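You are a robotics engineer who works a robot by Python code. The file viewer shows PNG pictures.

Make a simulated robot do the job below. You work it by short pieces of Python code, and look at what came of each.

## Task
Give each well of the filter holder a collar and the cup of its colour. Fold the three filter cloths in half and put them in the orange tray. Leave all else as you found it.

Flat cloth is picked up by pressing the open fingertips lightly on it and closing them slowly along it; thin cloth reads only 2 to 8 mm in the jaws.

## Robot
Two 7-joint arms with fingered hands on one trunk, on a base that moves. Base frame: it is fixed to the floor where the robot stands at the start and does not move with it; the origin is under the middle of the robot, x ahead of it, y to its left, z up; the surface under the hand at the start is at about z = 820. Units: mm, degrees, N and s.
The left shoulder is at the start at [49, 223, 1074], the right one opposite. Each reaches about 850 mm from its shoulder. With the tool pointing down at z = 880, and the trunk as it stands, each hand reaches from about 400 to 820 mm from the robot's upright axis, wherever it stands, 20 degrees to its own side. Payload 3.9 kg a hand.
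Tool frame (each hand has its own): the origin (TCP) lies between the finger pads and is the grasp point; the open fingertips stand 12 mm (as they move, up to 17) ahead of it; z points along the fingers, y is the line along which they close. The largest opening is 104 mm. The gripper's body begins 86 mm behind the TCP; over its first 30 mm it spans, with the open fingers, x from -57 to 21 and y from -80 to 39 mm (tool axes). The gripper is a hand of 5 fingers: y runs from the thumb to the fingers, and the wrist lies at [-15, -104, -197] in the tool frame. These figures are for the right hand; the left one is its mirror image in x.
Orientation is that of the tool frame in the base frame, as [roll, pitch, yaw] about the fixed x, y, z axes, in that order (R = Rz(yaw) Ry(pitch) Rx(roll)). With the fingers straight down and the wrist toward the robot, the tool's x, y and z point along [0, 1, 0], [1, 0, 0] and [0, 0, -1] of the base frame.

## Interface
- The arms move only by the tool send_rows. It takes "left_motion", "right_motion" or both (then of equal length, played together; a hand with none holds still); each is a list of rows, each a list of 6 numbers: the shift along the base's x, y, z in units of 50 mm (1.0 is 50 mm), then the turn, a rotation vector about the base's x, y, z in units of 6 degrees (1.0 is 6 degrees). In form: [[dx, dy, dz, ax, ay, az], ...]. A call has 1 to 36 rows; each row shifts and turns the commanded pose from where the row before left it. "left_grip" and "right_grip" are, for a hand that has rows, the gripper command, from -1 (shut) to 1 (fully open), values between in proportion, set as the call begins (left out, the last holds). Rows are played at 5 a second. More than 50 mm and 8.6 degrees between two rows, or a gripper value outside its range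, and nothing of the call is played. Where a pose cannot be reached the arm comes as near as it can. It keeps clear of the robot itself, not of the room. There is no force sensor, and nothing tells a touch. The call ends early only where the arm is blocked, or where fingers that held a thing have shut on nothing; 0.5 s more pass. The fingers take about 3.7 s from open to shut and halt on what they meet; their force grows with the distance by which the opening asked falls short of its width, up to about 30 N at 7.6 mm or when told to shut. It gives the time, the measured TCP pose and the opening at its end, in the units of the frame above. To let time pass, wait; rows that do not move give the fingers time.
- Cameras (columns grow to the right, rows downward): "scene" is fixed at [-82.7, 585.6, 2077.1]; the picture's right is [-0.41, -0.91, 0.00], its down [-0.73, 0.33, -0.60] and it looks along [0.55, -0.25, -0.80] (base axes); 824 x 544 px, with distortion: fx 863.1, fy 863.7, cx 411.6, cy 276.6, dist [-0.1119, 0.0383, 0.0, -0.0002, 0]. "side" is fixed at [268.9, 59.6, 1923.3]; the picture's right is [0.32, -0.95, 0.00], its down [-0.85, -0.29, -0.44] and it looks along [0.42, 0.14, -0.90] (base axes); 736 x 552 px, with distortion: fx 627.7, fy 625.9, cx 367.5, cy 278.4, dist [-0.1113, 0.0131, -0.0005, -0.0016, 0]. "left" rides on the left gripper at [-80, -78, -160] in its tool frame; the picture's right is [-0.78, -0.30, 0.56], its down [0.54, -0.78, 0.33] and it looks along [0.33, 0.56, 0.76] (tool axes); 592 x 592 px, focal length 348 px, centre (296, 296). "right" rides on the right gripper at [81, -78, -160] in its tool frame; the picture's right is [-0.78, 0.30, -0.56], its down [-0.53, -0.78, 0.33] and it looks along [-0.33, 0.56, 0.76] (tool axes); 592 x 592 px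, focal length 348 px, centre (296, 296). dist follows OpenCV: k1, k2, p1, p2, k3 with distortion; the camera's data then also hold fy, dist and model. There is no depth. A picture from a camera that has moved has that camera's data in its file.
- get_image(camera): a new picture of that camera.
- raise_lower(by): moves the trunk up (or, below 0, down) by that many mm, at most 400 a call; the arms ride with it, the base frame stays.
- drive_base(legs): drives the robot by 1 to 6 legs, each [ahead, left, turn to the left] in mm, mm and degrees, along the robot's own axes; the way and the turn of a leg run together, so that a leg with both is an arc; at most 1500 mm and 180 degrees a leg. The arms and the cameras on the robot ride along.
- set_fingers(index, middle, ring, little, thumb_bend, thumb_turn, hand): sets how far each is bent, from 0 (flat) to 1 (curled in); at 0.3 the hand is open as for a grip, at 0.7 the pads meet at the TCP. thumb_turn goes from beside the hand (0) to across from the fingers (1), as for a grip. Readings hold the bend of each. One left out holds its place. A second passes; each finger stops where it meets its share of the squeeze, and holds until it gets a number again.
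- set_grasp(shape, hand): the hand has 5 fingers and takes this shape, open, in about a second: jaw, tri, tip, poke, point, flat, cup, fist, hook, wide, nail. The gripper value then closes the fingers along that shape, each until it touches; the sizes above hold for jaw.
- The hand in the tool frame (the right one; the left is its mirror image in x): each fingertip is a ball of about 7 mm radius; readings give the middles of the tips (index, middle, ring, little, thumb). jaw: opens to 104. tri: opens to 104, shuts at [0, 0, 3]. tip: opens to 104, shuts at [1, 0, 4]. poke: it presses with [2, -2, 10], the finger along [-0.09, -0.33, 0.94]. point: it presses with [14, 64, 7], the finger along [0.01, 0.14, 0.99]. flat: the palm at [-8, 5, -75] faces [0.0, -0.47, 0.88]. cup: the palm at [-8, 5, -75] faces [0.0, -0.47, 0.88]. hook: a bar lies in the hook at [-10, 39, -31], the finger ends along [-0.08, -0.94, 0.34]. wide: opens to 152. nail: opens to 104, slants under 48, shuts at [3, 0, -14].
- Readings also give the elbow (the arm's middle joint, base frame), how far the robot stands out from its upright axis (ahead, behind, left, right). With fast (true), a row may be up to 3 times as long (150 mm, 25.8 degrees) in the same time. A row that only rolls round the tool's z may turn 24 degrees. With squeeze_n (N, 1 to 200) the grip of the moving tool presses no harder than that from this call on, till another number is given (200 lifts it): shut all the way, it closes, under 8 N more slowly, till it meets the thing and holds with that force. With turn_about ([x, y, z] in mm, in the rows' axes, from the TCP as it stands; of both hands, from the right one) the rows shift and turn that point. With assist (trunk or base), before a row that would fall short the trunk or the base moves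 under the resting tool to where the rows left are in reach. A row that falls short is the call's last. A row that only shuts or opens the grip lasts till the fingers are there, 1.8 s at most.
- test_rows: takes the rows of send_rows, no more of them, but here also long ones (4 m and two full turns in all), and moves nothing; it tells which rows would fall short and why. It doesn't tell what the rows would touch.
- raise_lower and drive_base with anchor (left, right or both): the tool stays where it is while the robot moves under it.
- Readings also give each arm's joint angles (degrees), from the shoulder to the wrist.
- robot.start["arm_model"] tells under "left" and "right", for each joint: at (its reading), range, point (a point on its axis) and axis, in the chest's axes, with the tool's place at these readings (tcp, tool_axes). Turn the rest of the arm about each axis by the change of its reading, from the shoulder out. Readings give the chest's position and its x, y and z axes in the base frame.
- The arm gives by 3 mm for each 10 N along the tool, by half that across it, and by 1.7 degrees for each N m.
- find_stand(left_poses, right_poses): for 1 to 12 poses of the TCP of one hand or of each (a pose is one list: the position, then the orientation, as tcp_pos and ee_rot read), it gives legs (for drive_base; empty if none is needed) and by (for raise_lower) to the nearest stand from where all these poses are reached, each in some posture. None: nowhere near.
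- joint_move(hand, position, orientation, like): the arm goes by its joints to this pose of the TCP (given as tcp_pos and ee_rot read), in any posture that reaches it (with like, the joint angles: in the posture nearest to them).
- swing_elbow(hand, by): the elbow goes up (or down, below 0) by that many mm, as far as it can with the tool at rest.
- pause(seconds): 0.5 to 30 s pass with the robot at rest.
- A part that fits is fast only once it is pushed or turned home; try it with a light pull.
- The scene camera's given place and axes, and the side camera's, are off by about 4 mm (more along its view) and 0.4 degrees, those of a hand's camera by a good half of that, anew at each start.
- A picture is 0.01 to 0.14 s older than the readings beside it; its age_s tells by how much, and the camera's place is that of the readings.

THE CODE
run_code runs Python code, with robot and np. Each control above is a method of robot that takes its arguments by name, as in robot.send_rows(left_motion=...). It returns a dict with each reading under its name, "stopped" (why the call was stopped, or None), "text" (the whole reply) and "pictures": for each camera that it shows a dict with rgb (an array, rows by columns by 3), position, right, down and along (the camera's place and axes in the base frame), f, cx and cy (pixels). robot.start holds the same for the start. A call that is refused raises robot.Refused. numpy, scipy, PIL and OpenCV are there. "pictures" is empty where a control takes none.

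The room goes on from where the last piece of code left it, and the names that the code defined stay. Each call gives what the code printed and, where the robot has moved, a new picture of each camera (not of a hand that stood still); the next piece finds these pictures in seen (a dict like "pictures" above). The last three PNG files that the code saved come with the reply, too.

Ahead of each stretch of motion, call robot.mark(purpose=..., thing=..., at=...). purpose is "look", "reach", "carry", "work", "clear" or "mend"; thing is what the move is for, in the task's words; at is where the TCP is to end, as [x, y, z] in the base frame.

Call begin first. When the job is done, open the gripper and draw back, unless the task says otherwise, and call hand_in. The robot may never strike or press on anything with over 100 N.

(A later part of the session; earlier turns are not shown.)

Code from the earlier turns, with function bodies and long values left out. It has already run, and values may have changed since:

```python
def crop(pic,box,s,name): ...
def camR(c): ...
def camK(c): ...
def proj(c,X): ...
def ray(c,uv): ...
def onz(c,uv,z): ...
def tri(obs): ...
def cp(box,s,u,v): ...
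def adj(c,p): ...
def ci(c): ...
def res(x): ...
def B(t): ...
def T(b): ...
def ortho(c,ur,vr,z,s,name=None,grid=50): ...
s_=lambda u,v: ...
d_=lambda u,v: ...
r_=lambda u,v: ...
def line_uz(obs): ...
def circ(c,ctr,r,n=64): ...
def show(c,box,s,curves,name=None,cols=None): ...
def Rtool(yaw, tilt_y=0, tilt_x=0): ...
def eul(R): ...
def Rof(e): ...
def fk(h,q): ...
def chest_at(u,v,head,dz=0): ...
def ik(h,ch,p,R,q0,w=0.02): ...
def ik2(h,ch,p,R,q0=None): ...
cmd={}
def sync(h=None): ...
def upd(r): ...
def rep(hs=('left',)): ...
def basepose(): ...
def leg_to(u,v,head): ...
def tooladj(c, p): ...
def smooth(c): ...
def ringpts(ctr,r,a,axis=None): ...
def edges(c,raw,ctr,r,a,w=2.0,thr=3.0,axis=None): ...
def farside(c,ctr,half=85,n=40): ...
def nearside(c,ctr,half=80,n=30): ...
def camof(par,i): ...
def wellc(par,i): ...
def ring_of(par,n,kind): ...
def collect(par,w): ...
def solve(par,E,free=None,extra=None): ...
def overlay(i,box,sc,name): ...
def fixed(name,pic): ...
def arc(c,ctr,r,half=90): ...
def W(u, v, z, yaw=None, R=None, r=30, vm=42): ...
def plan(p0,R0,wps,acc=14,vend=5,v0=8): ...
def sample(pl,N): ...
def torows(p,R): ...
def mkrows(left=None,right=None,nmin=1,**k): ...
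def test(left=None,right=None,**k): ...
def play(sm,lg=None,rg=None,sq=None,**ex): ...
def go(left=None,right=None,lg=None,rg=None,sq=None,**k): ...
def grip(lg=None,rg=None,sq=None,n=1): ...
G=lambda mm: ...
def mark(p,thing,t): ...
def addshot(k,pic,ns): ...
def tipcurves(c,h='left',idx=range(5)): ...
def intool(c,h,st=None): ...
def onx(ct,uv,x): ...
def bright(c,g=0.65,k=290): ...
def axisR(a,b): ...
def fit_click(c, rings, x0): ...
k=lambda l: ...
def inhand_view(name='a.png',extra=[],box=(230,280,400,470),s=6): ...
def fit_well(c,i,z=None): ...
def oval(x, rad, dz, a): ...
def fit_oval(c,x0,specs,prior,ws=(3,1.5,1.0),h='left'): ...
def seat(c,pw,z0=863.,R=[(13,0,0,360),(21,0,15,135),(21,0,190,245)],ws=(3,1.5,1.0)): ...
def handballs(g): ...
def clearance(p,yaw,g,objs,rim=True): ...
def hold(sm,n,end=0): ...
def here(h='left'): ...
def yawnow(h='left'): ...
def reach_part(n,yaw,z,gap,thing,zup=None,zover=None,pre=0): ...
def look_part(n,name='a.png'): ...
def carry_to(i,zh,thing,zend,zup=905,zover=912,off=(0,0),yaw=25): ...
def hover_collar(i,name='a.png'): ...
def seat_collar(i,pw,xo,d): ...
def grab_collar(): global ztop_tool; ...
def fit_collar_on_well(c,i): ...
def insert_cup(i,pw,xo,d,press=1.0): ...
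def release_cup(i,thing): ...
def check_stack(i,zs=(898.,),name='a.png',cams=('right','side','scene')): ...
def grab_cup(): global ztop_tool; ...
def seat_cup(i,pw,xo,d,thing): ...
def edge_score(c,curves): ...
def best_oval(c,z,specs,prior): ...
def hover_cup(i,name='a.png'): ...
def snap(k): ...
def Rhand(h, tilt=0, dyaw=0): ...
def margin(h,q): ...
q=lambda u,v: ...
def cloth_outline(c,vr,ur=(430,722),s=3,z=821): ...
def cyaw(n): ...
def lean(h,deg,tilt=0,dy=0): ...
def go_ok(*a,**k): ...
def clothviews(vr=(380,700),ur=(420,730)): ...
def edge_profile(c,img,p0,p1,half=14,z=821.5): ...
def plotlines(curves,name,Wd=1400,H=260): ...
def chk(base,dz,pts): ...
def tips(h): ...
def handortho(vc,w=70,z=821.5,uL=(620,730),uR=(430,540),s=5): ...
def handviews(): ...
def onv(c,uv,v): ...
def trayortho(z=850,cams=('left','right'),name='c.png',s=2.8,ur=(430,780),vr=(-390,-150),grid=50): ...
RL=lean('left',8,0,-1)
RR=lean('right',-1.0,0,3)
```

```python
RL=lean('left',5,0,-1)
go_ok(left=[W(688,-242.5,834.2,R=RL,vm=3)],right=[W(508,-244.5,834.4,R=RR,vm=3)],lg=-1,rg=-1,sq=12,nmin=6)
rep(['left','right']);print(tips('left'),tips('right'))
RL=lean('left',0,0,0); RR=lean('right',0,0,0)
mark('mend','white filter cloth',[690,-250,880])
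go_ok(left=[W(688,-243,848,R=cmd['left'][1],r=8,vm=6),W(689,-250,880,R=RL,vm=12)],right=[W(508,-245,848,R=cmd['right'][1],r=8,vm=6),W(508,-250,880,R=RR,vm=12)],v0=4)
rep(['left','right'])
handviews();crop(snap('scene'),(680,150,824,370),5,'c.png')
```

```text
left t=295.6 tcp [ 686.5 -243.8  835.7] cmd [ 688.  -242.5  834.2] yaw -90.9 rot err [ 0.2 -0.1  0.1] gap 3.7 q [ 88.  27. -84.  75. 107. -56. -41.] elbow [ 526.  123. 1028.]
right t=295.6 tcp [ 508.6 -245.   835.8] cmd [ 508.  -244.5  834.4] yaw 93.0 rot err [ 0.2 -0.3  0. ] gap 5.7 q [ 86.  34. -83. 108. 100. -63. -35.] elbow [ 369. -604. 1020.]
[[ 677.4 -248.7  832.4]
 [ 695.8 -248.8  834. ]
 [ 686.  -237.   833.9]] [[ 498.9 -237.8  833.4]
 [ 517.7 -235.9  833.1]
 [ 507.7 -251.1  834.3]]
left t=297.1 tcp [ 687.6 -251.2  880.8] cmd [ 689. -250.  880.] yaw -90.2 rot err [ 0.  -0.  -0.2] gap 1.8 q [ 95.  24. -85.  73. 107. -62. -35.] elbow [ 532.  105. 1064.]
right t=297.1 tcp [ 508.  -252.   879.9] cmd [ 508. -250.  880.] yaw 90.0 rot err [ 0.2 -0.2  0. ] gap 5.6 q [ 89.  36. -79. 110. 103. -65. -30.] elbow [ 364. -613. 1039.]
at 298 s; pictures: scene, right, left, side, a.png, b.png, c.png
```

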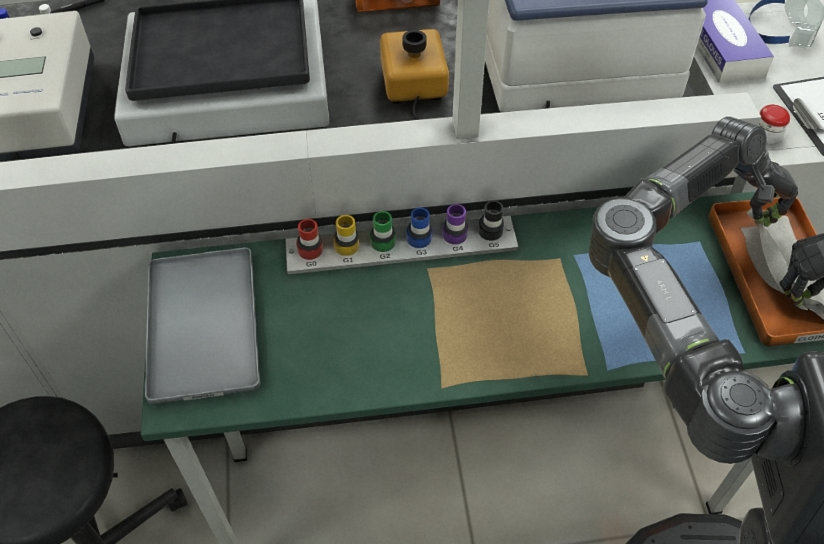

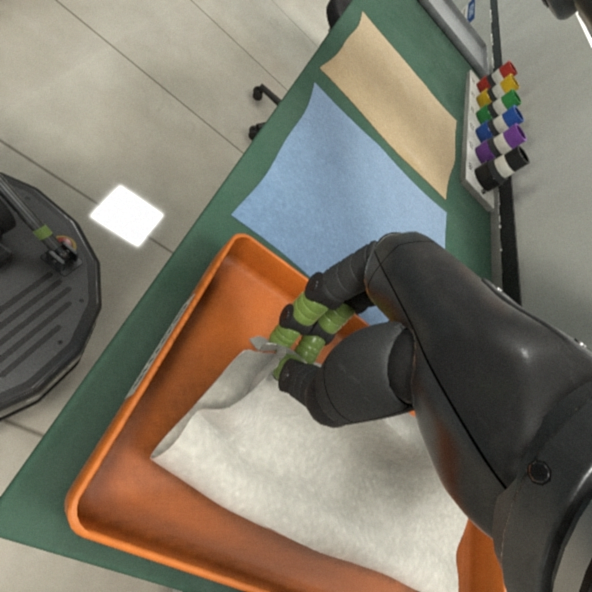

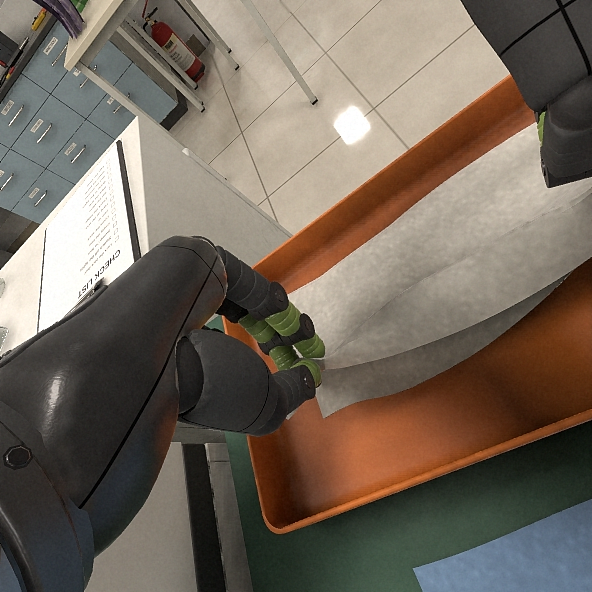

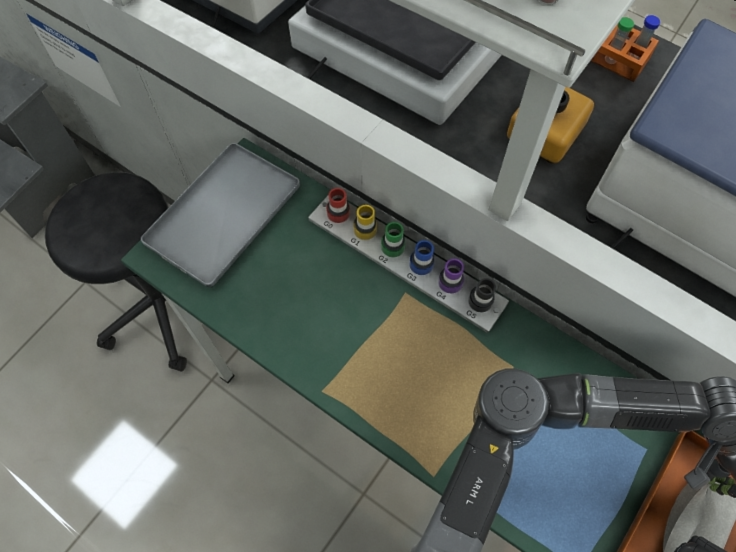

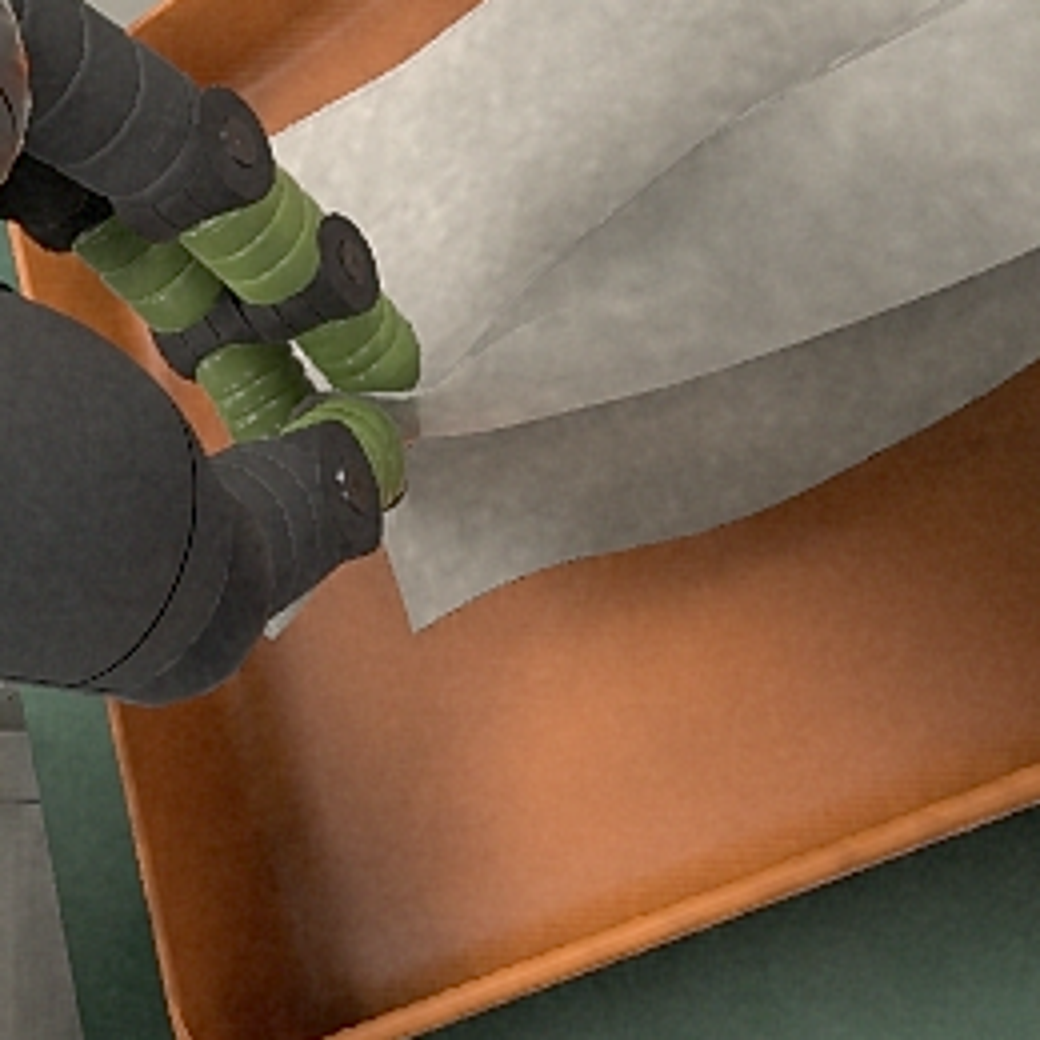

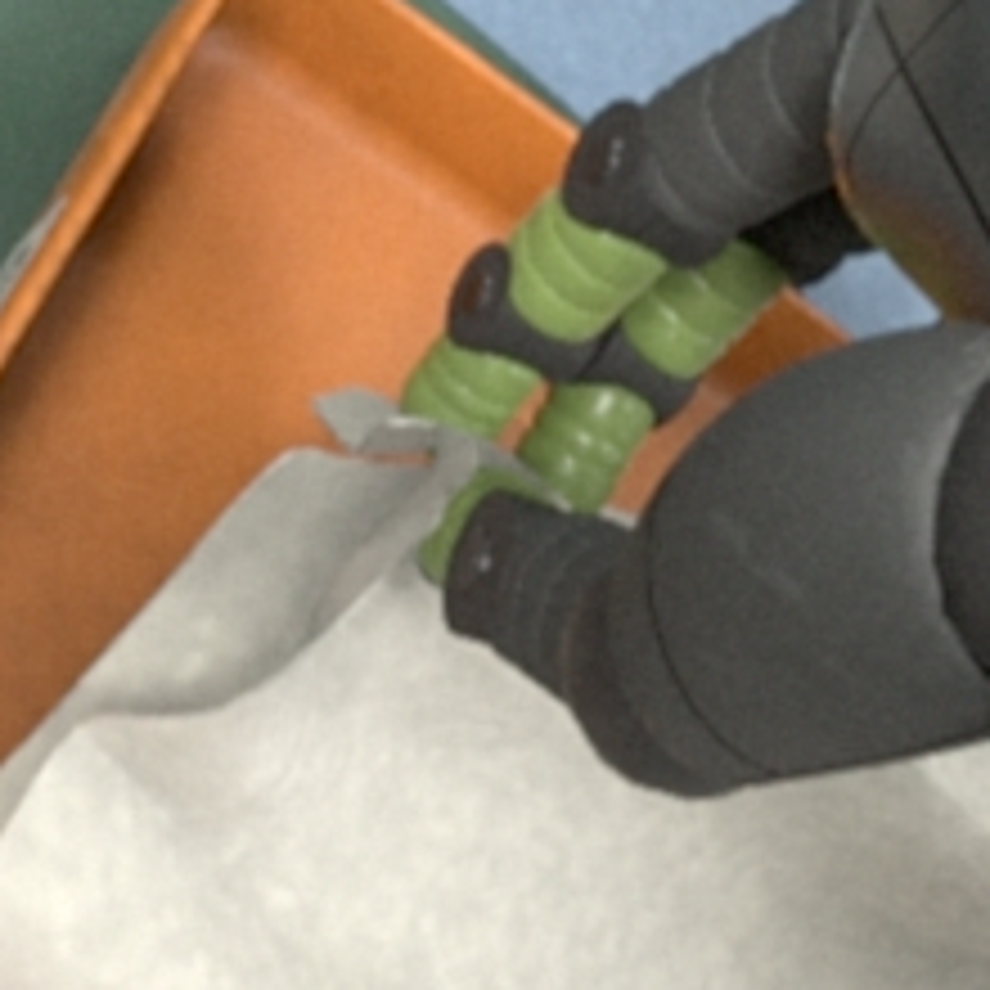

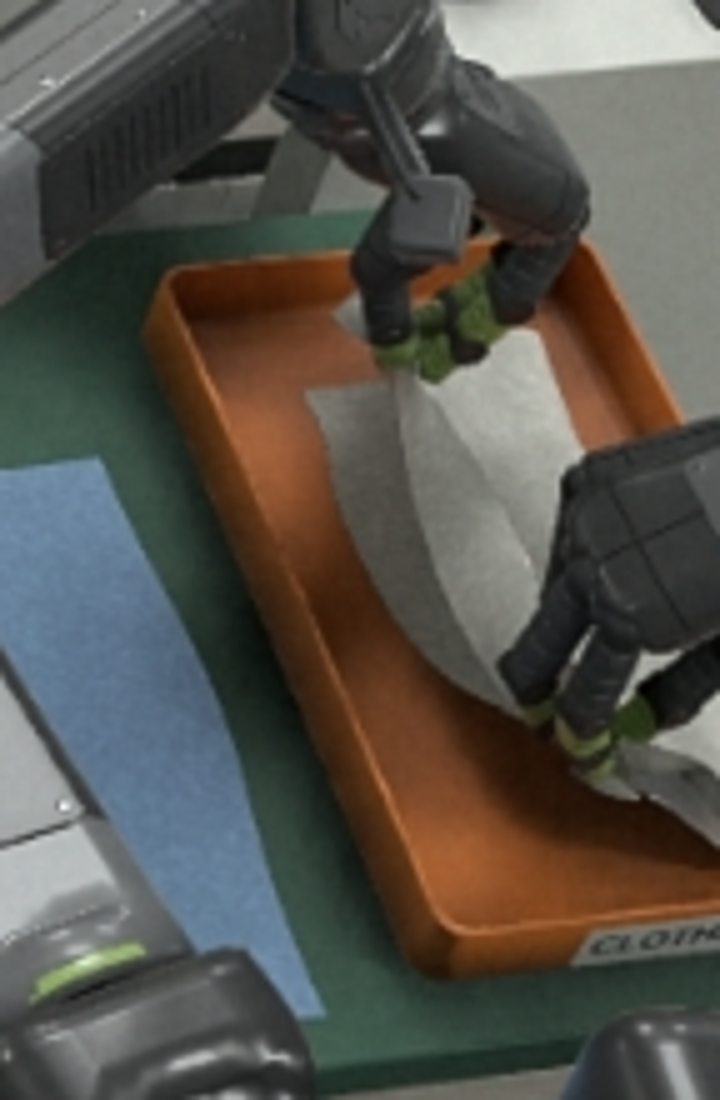

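```python
RR=lean('right',-1.2,0,3)
mark('mend','white filter cloth',[508,-238,843])
go_ok(left=[W(689,-240,846,R=RL,vm=10)],right=[W(508,-241,841,R=RR,vm=10)],v0=5)
go_ok(right=[W(508,-238,845,R=RR,vm=3)],rg=G(30),nmin=5)
rep(['left','right']);print(tips('right'))
handviews();handortho(-245,z=825,uL=(640,750),uR=(450,560))
```

```text
left t=300.8 tcp [ 687.7 -241.3  846.4] cmd [ 689. -240.  846.] yaw -90.2 rot err [ 0.  -0.  -0.2] gap 1.8 q [ 92.  25. -85.  74. 105. -59. -37.] elbow [ 529.  114. 1045.]
right t=300.8 tcp [ 508.2 -239.6  844.7] cmd [ 508. -238.  845.] yaw 92.8 rot err [ 0.1 -0.2 -0.2] gap 30.2 q [ 87.  33. -82. 108. 100. -63. -33.] elbow [ 373. -600. 1025.]
[[ 498.3 -217.9  840.2]
 [ 516.2 -216.3  840.3]
 [ 508.3 -262.9  841.5]]
at 301 s; pictures: scene, right, left, side, a.png, b.png, c.png
```

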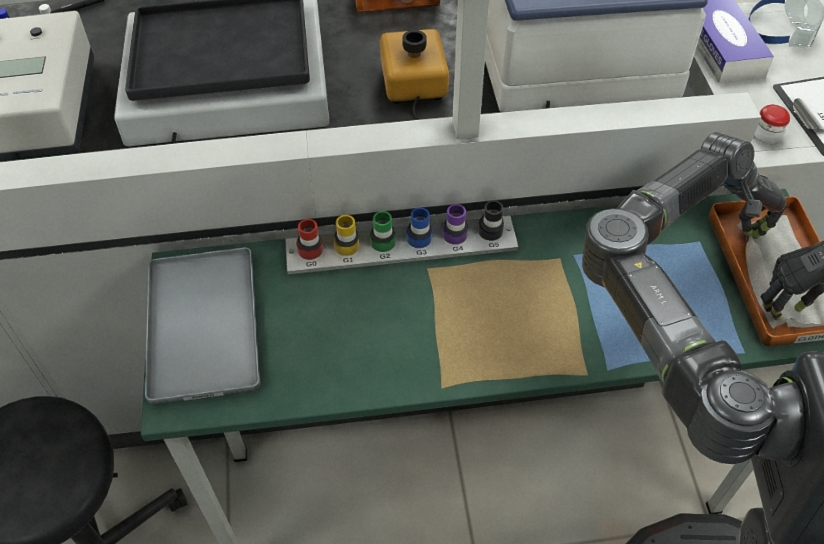

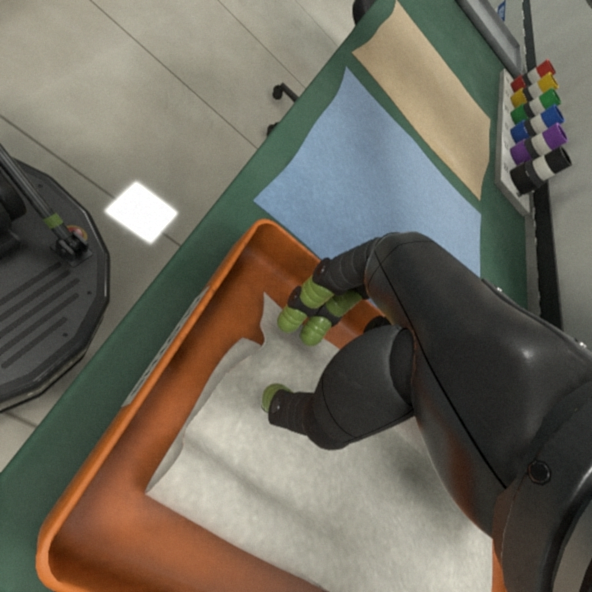

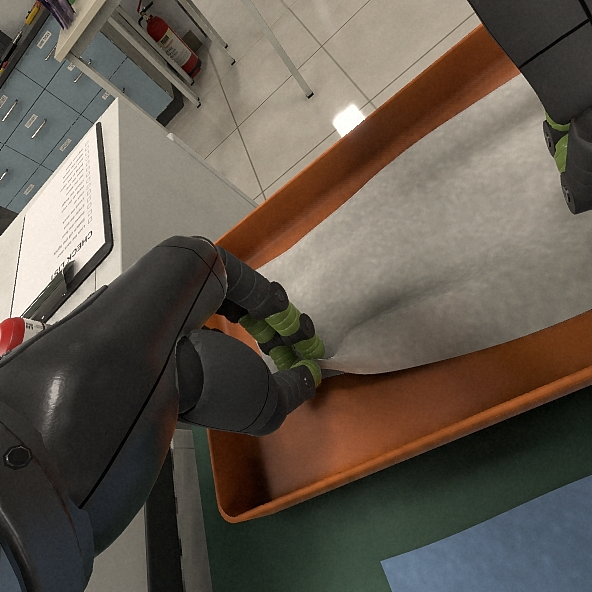

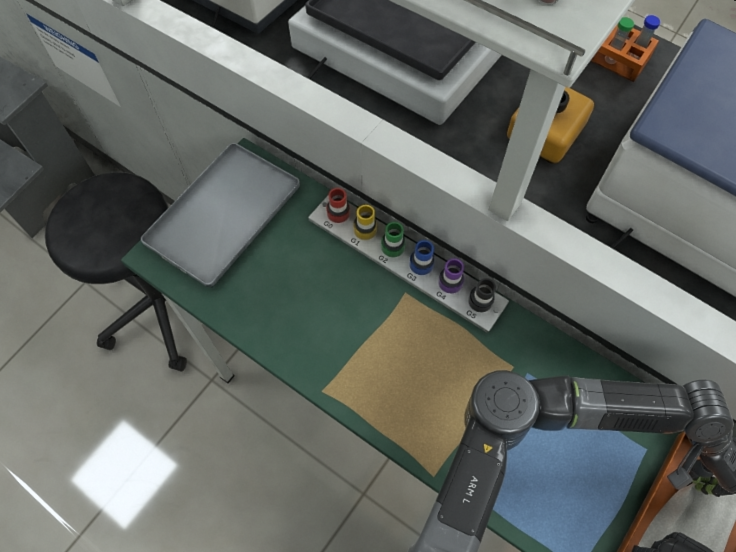

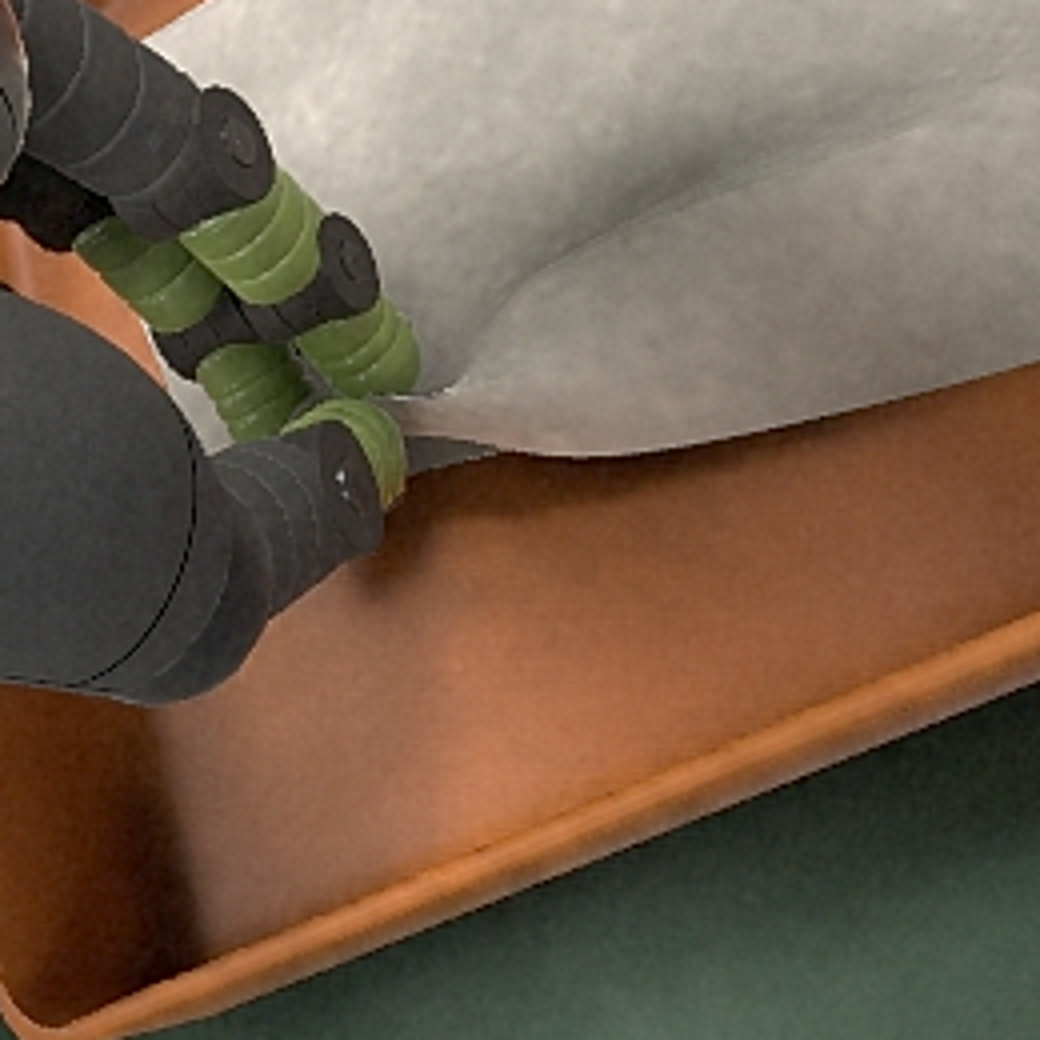

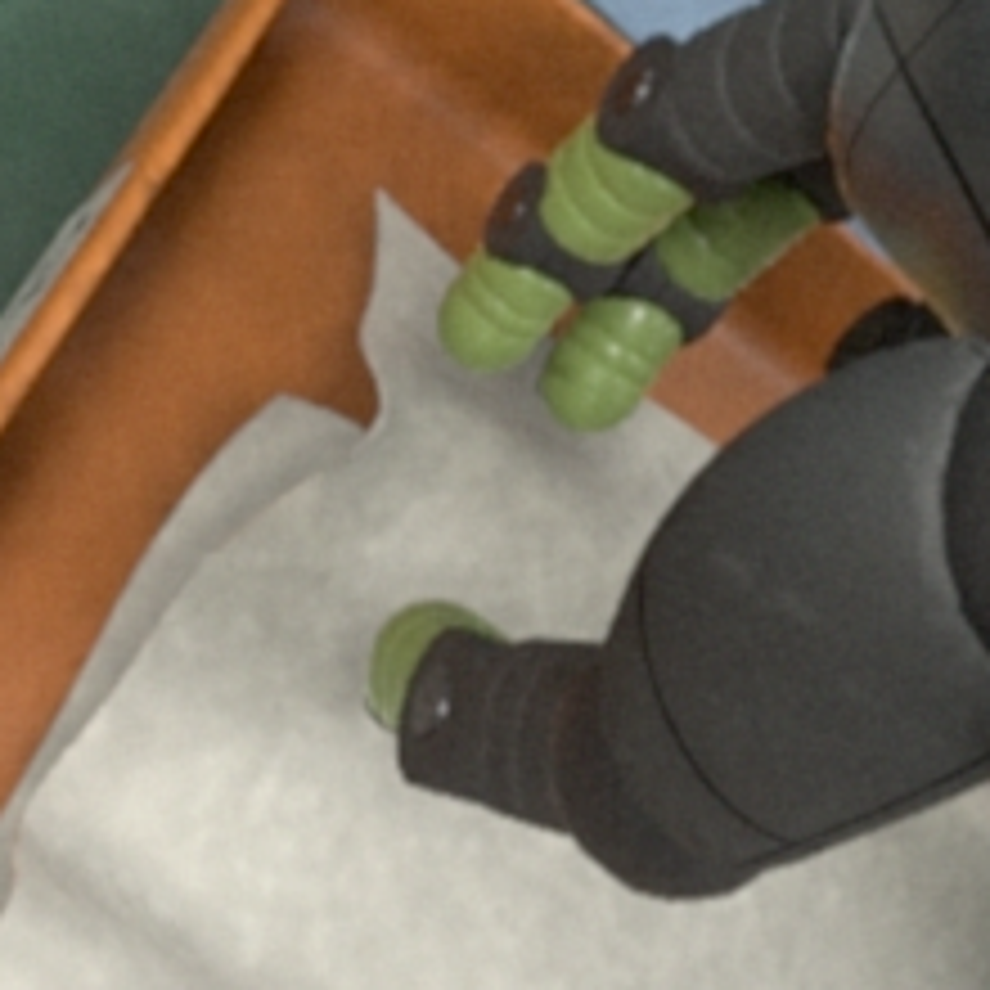

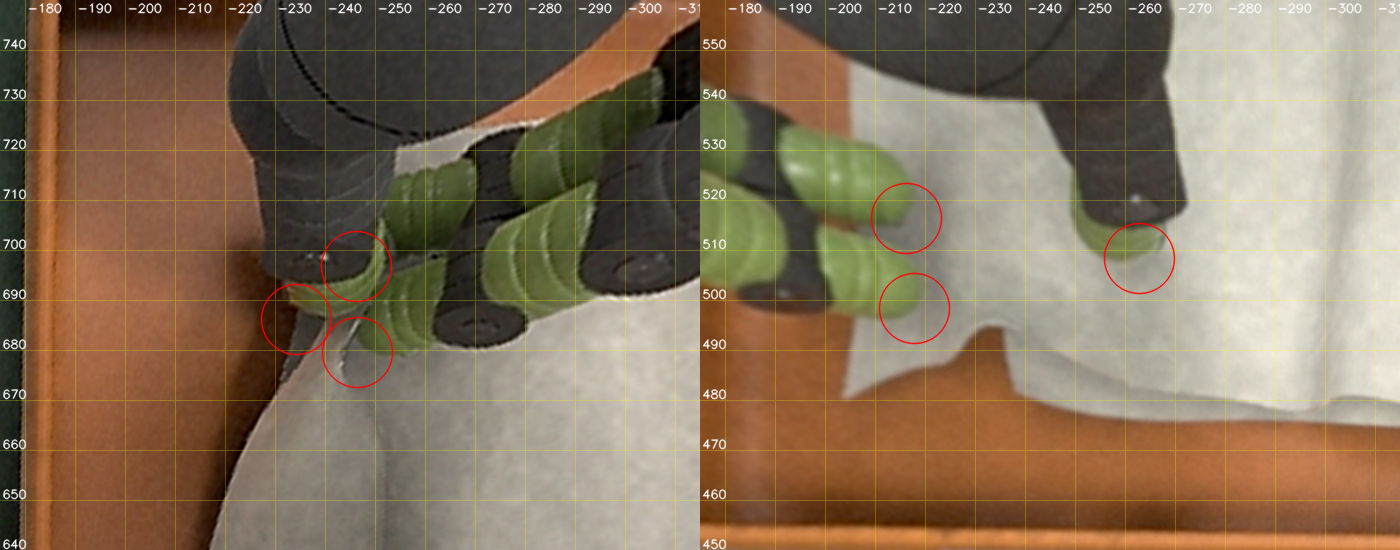

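```python
go_ok(right=[W(510,-238,834.2,R=RR,r=1,vm=5),W(510,-251,834.2,R=RR,r=1,vm=3.5),W(510,-251,843,R=RR,r=3,vm=5),W(510,-231,843,R=RR,vm=8)],v0=4)
rep(['right']);print(tips('right'))
handviews();handortho(-245,z=825,uL=(640,750),uR=(450,560))
```

```text
right t=303.4 tcp [ 510.3 -232.6  842.9] cmd [ 510. -231.  843.] yaw 92.8 rot err [ 0.1 -0.2 -0.2] gap 29.6 q [ 87.  32. -83. 108. 100. -63. -33.] elbow [ 377. -595. 1025.]
[[ 500.4 -210.9  838.4]
 [ 517.6 -210.7  838.3]
 [ 510.4 -255.8  839.7]]
at 303 s; pictures: scene, right, side, a.png, b.png, c.png
```

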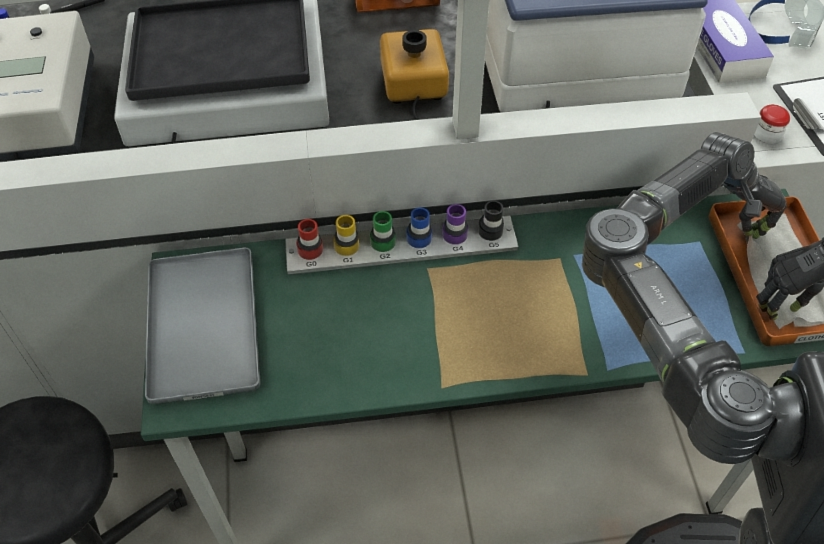

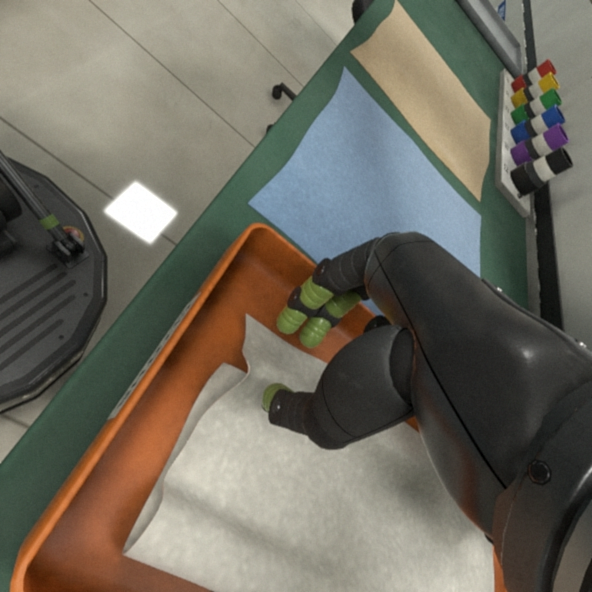

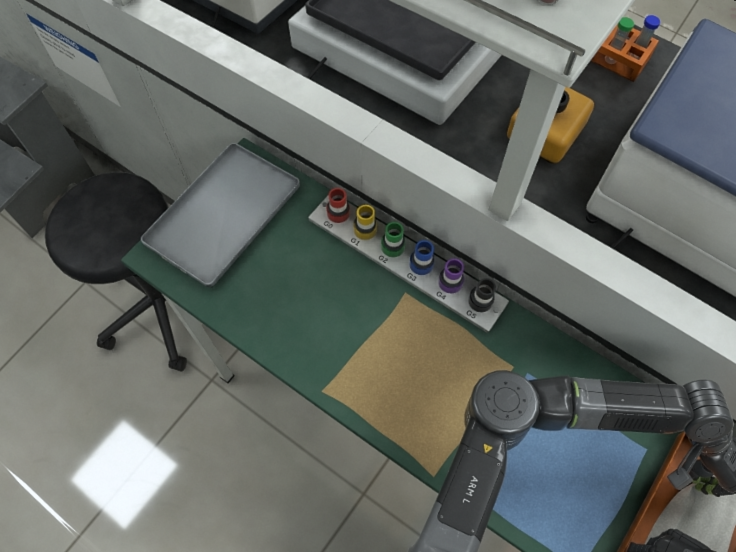

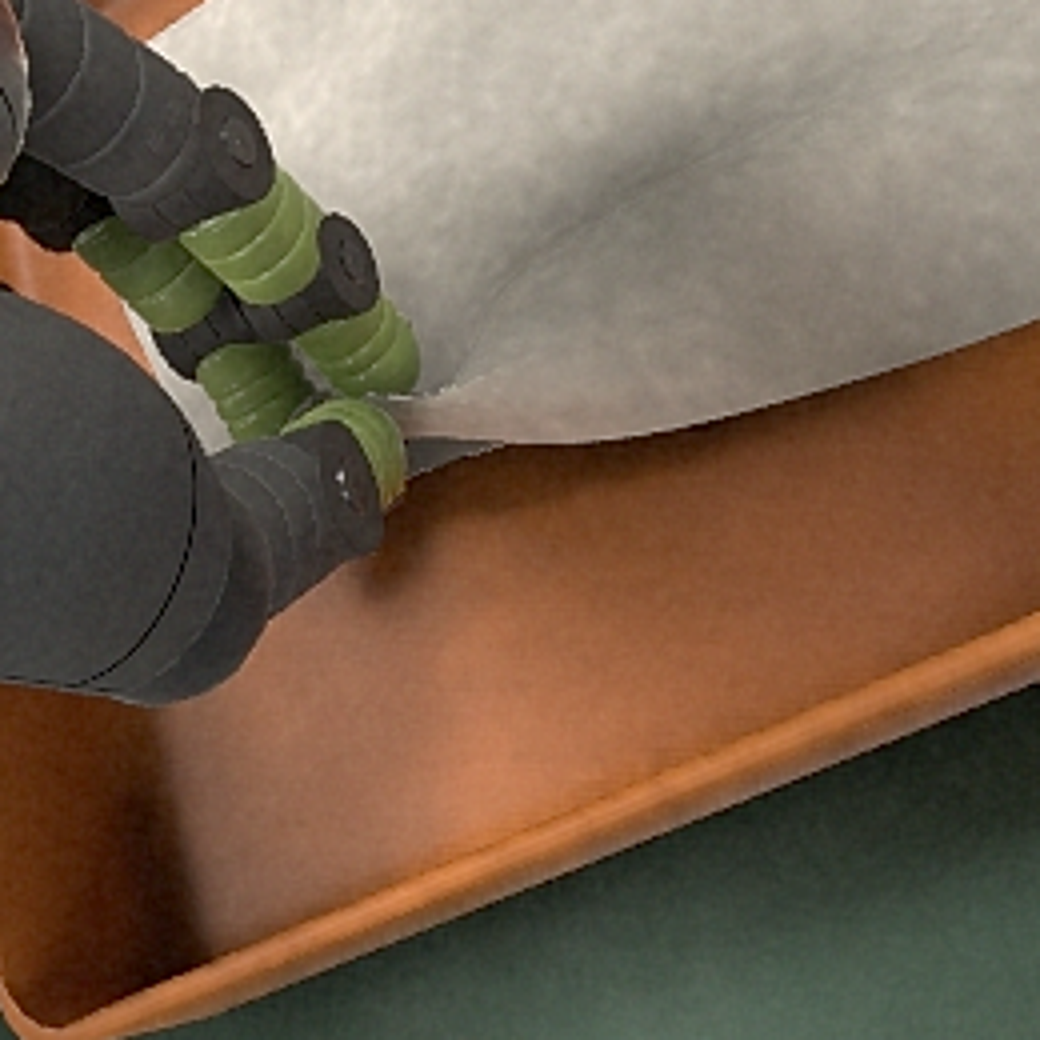

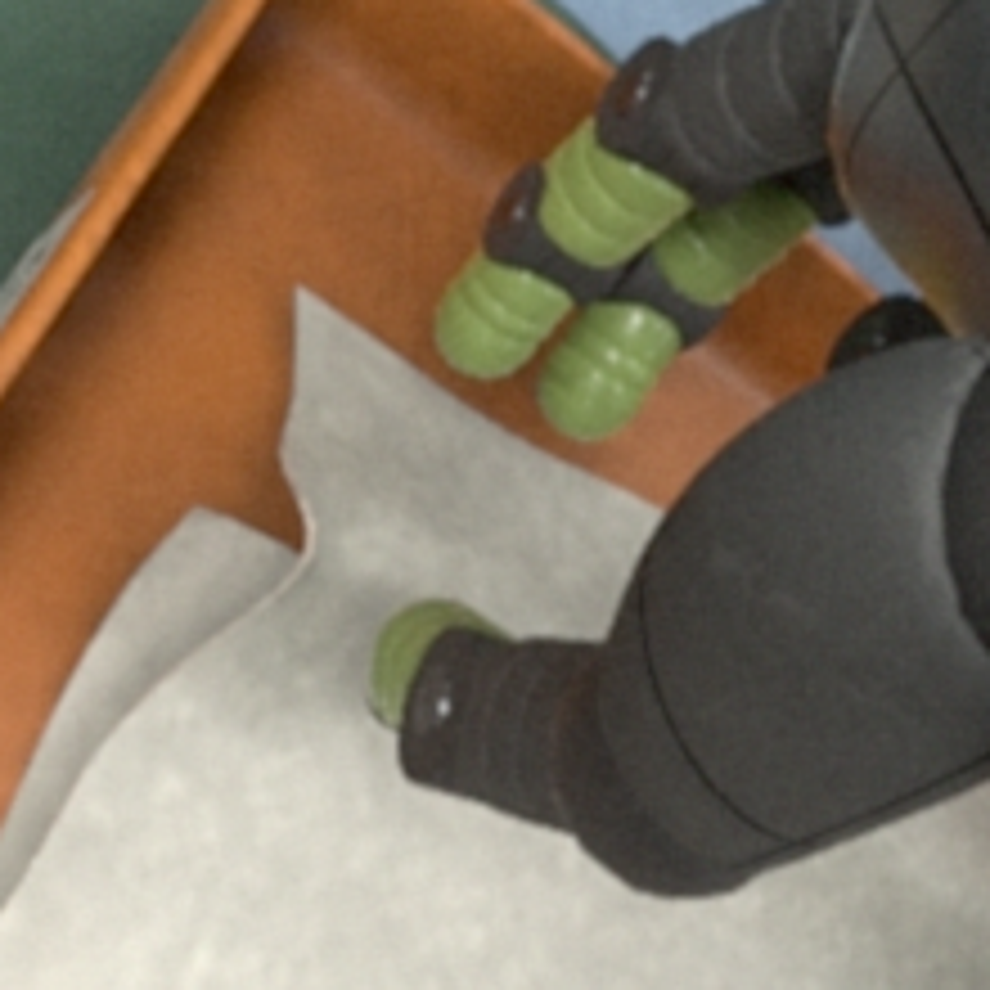

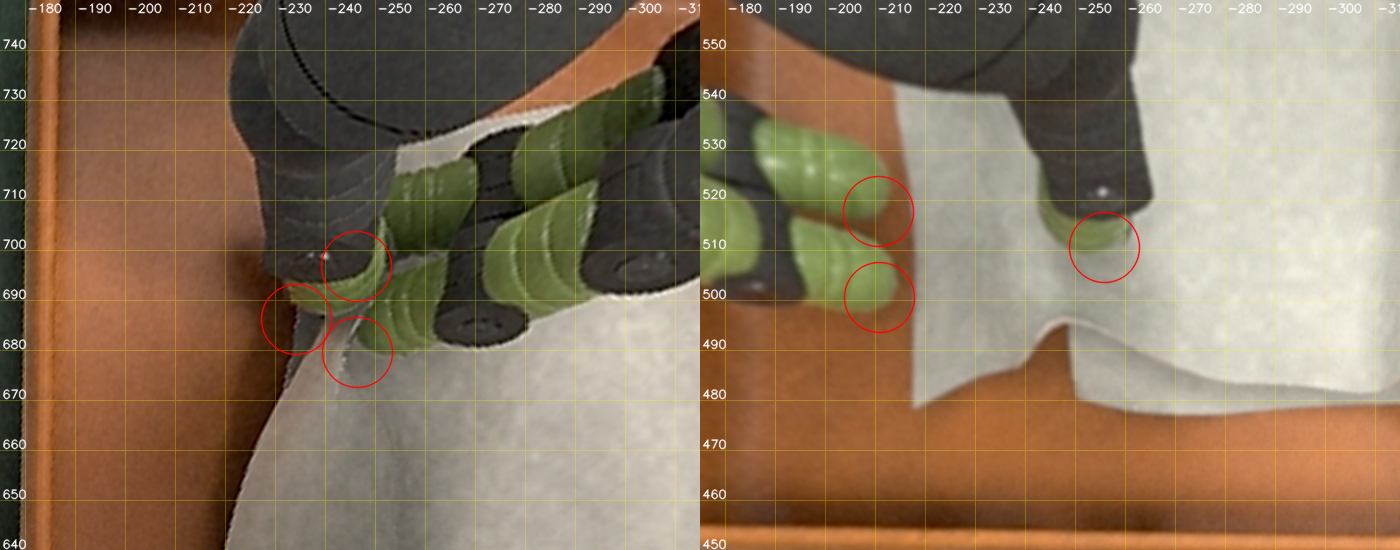

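```python
go_ok(right=[W(513,-231,833.4,R=RR,vm=4)],v0=4)
rep(['right']);print(tips('right'))
go_ok(right=[W(513,-241.5,833.2,R=RR,vm=3)],rg=G(15),sq=7,nmin=5)
rep(['right']);print(tips('right'))
handviews();handortho(-245,z=825,uL=(640,750),uR=(450,560))
```

```text
right t=304.5 tcp [ 512.5 -232.3  836.4] cmd [ 513.  -231.   833.4] yaw 92.7 rot err [ 0.3 -0.2 -0.3] gap 30.4 q [ 86.  32. -83. 107. 100. -62. -34.] elbow [ 377. -594. 1021.]
[[ 503.1 -212.2  832.4]
 [ 519.9 -210.4  831.8]
 [ 512.6 -255.6  833.2]]
right t=306.1 tcp [ 513.6 -242.4  834.7] cmd [ 513.  -241.5  833.2] yaw 92.8 rot err [ 0.2 -0.3 -0.2] gap 15.4 q [ 86.  33. -83. 107. 100. -63. -35.] elbow [ 372. -601. 1020.]
[[ 505.1 -232.6  831.7]
 [ 521.7 -232.   832.7]
 [ 513.4 -251.4  834.4]]
at 307 s; pictures: scene, right, side, a.png, b.png, c.png
```

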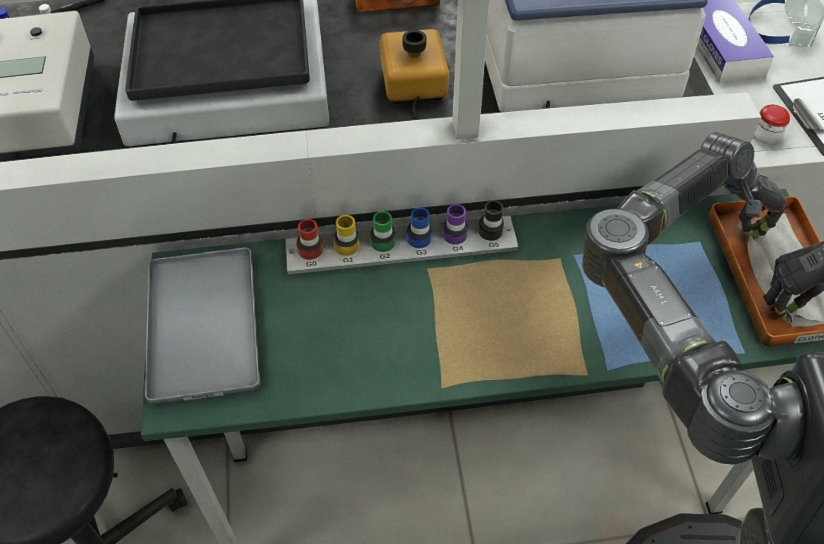

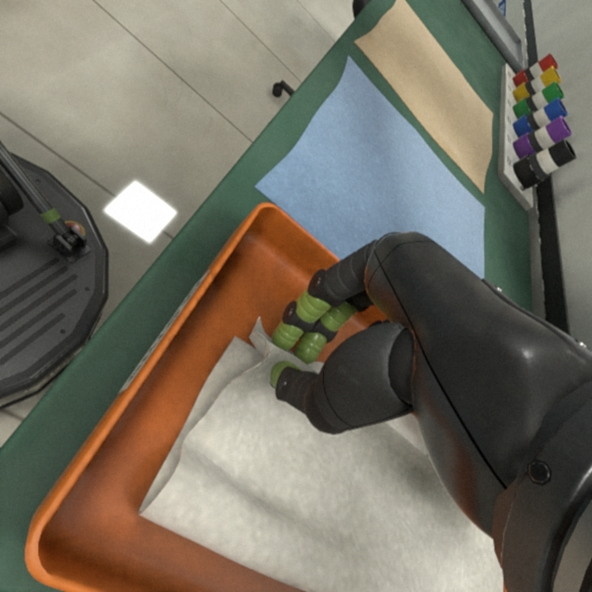

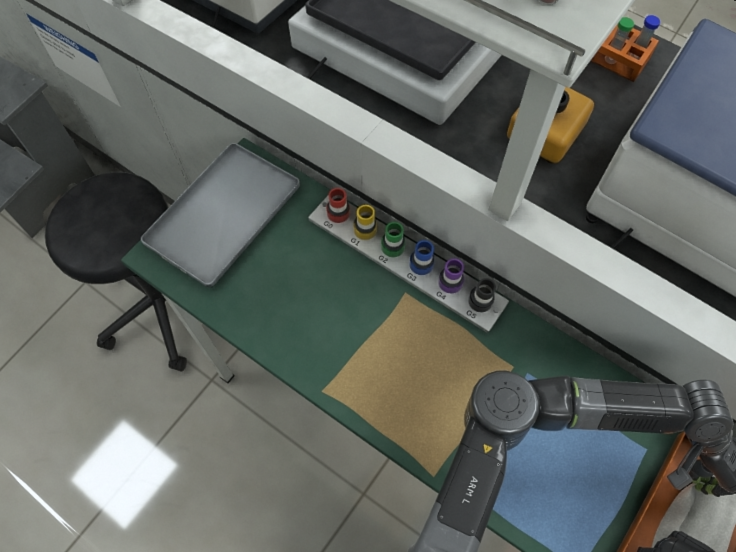

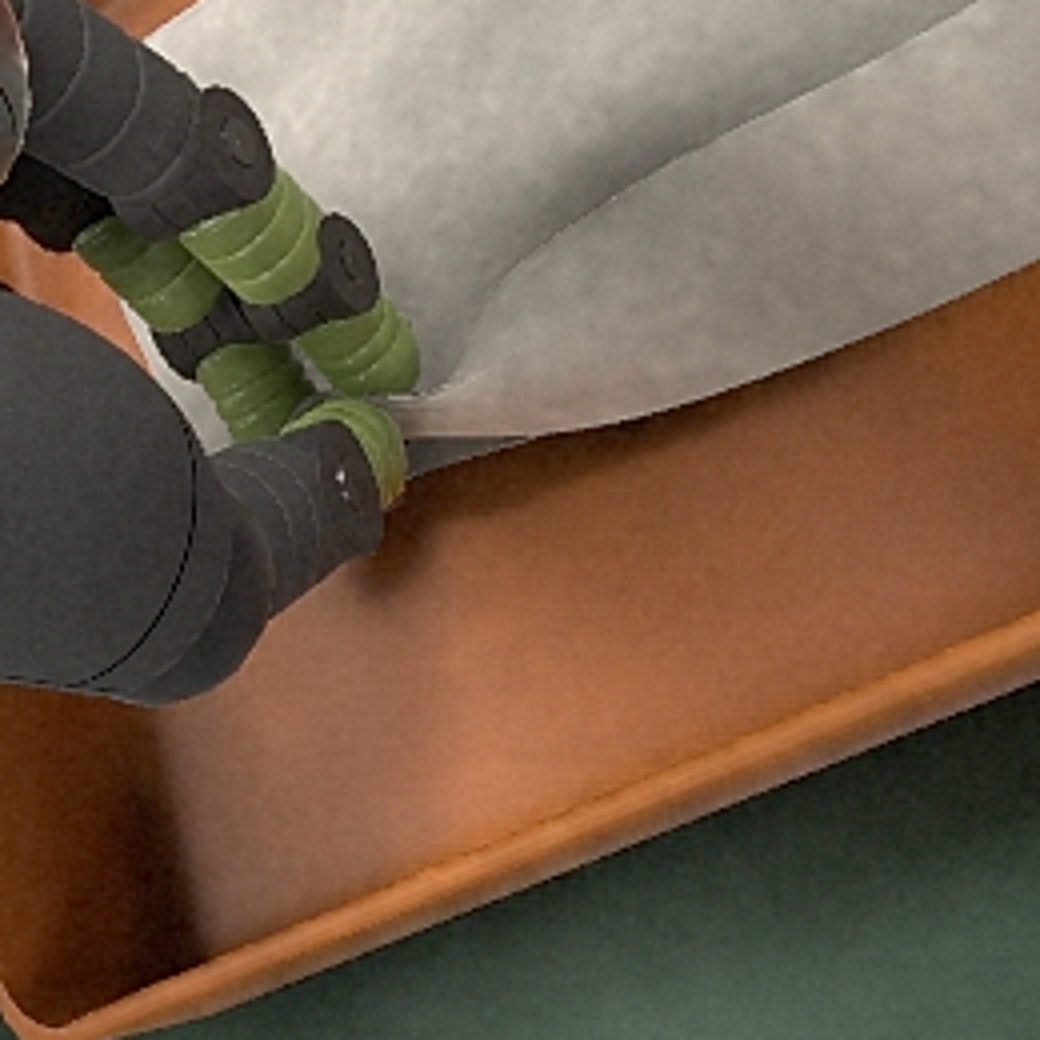

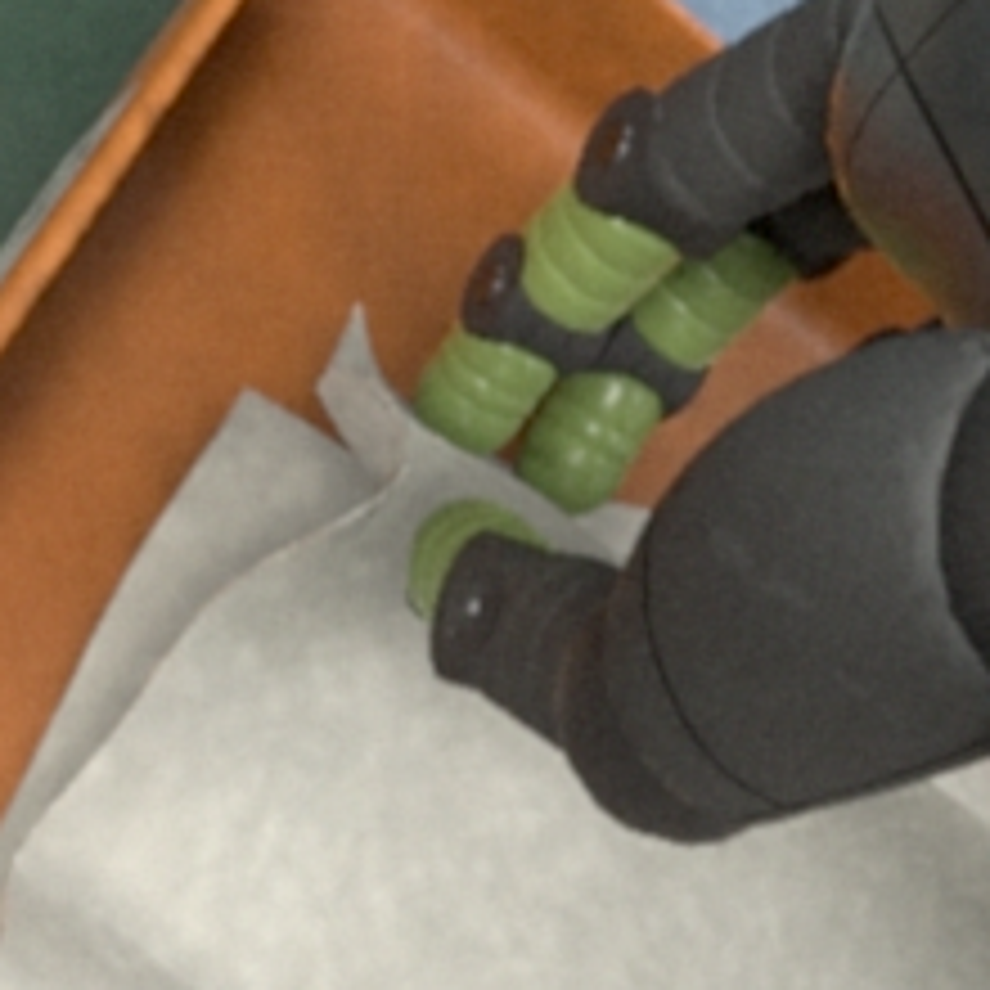

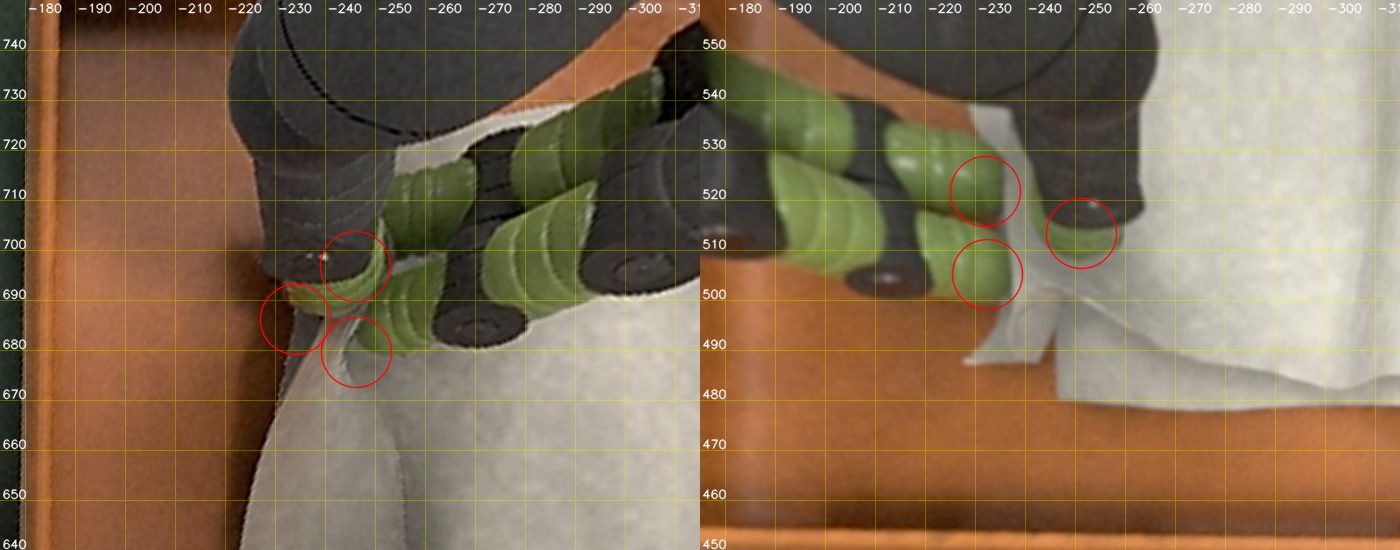

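```python
go_ok(right=[W(513,-242.5,835.4,R=RR,vm=3)],rg=-1,sq=12,nmin=6)
rep(['right']);print(tips('right'))
RL=lean('left',0,0,0); RR=lean('right',0,0,0)
mark('mend','white filter cloth',[690,-260,885])
go_ok(left=[W(690,-260,885,R=RL,vm=12)],right=[W(513,-244,848,R=cmd['right'][1],r=8,vm=6),W(513,-260,885,R=RR,vm=12)],v0=4)
rep(['left','right'])
handviews();crop(snap('scene'),(680,150,824,370),5,'c.png')
```

```text
right t=308.6 tcp [ 513.6 -243.3  836.1] cmd [ 513.  -242.5  835.4] yaw 92.8 rot err [ 0.2 -0.3 -0.2] gap 3.4 q [ 86.  33. -83. 107. 100. -63. -35.] elbow [ 371. -601. 1021.]
[[ 505.5 -237.   831.4]
 [ 523.5 -237.3  833. ]
 [ 514.5 -250.2  834.6]]
left t=310.3 tcp [ 688.2 -261.6  885.6] cmd [ 690. -260.  885.] yaw -90.2 rot err [ 0.   0.1 -0.2] gap 1.8 q [ 96.  22. -85.  72. 107. -62. -35.] elbow [ 534.   96. 1068.]
right t=310.3 tcp [ 513.2 -262.2  885.5] cmd [ 513. -260.  885.] yaw 90.0 rot err [ 0.4 -0.2  0. ] gap 3.0 q [ 91.  37. -80. 109. 106. -65. -33.] elbow [ 359. -618. 1045.]
at 310 s; pictures: scene, right, left, side, a.png, b.png, c.png
```

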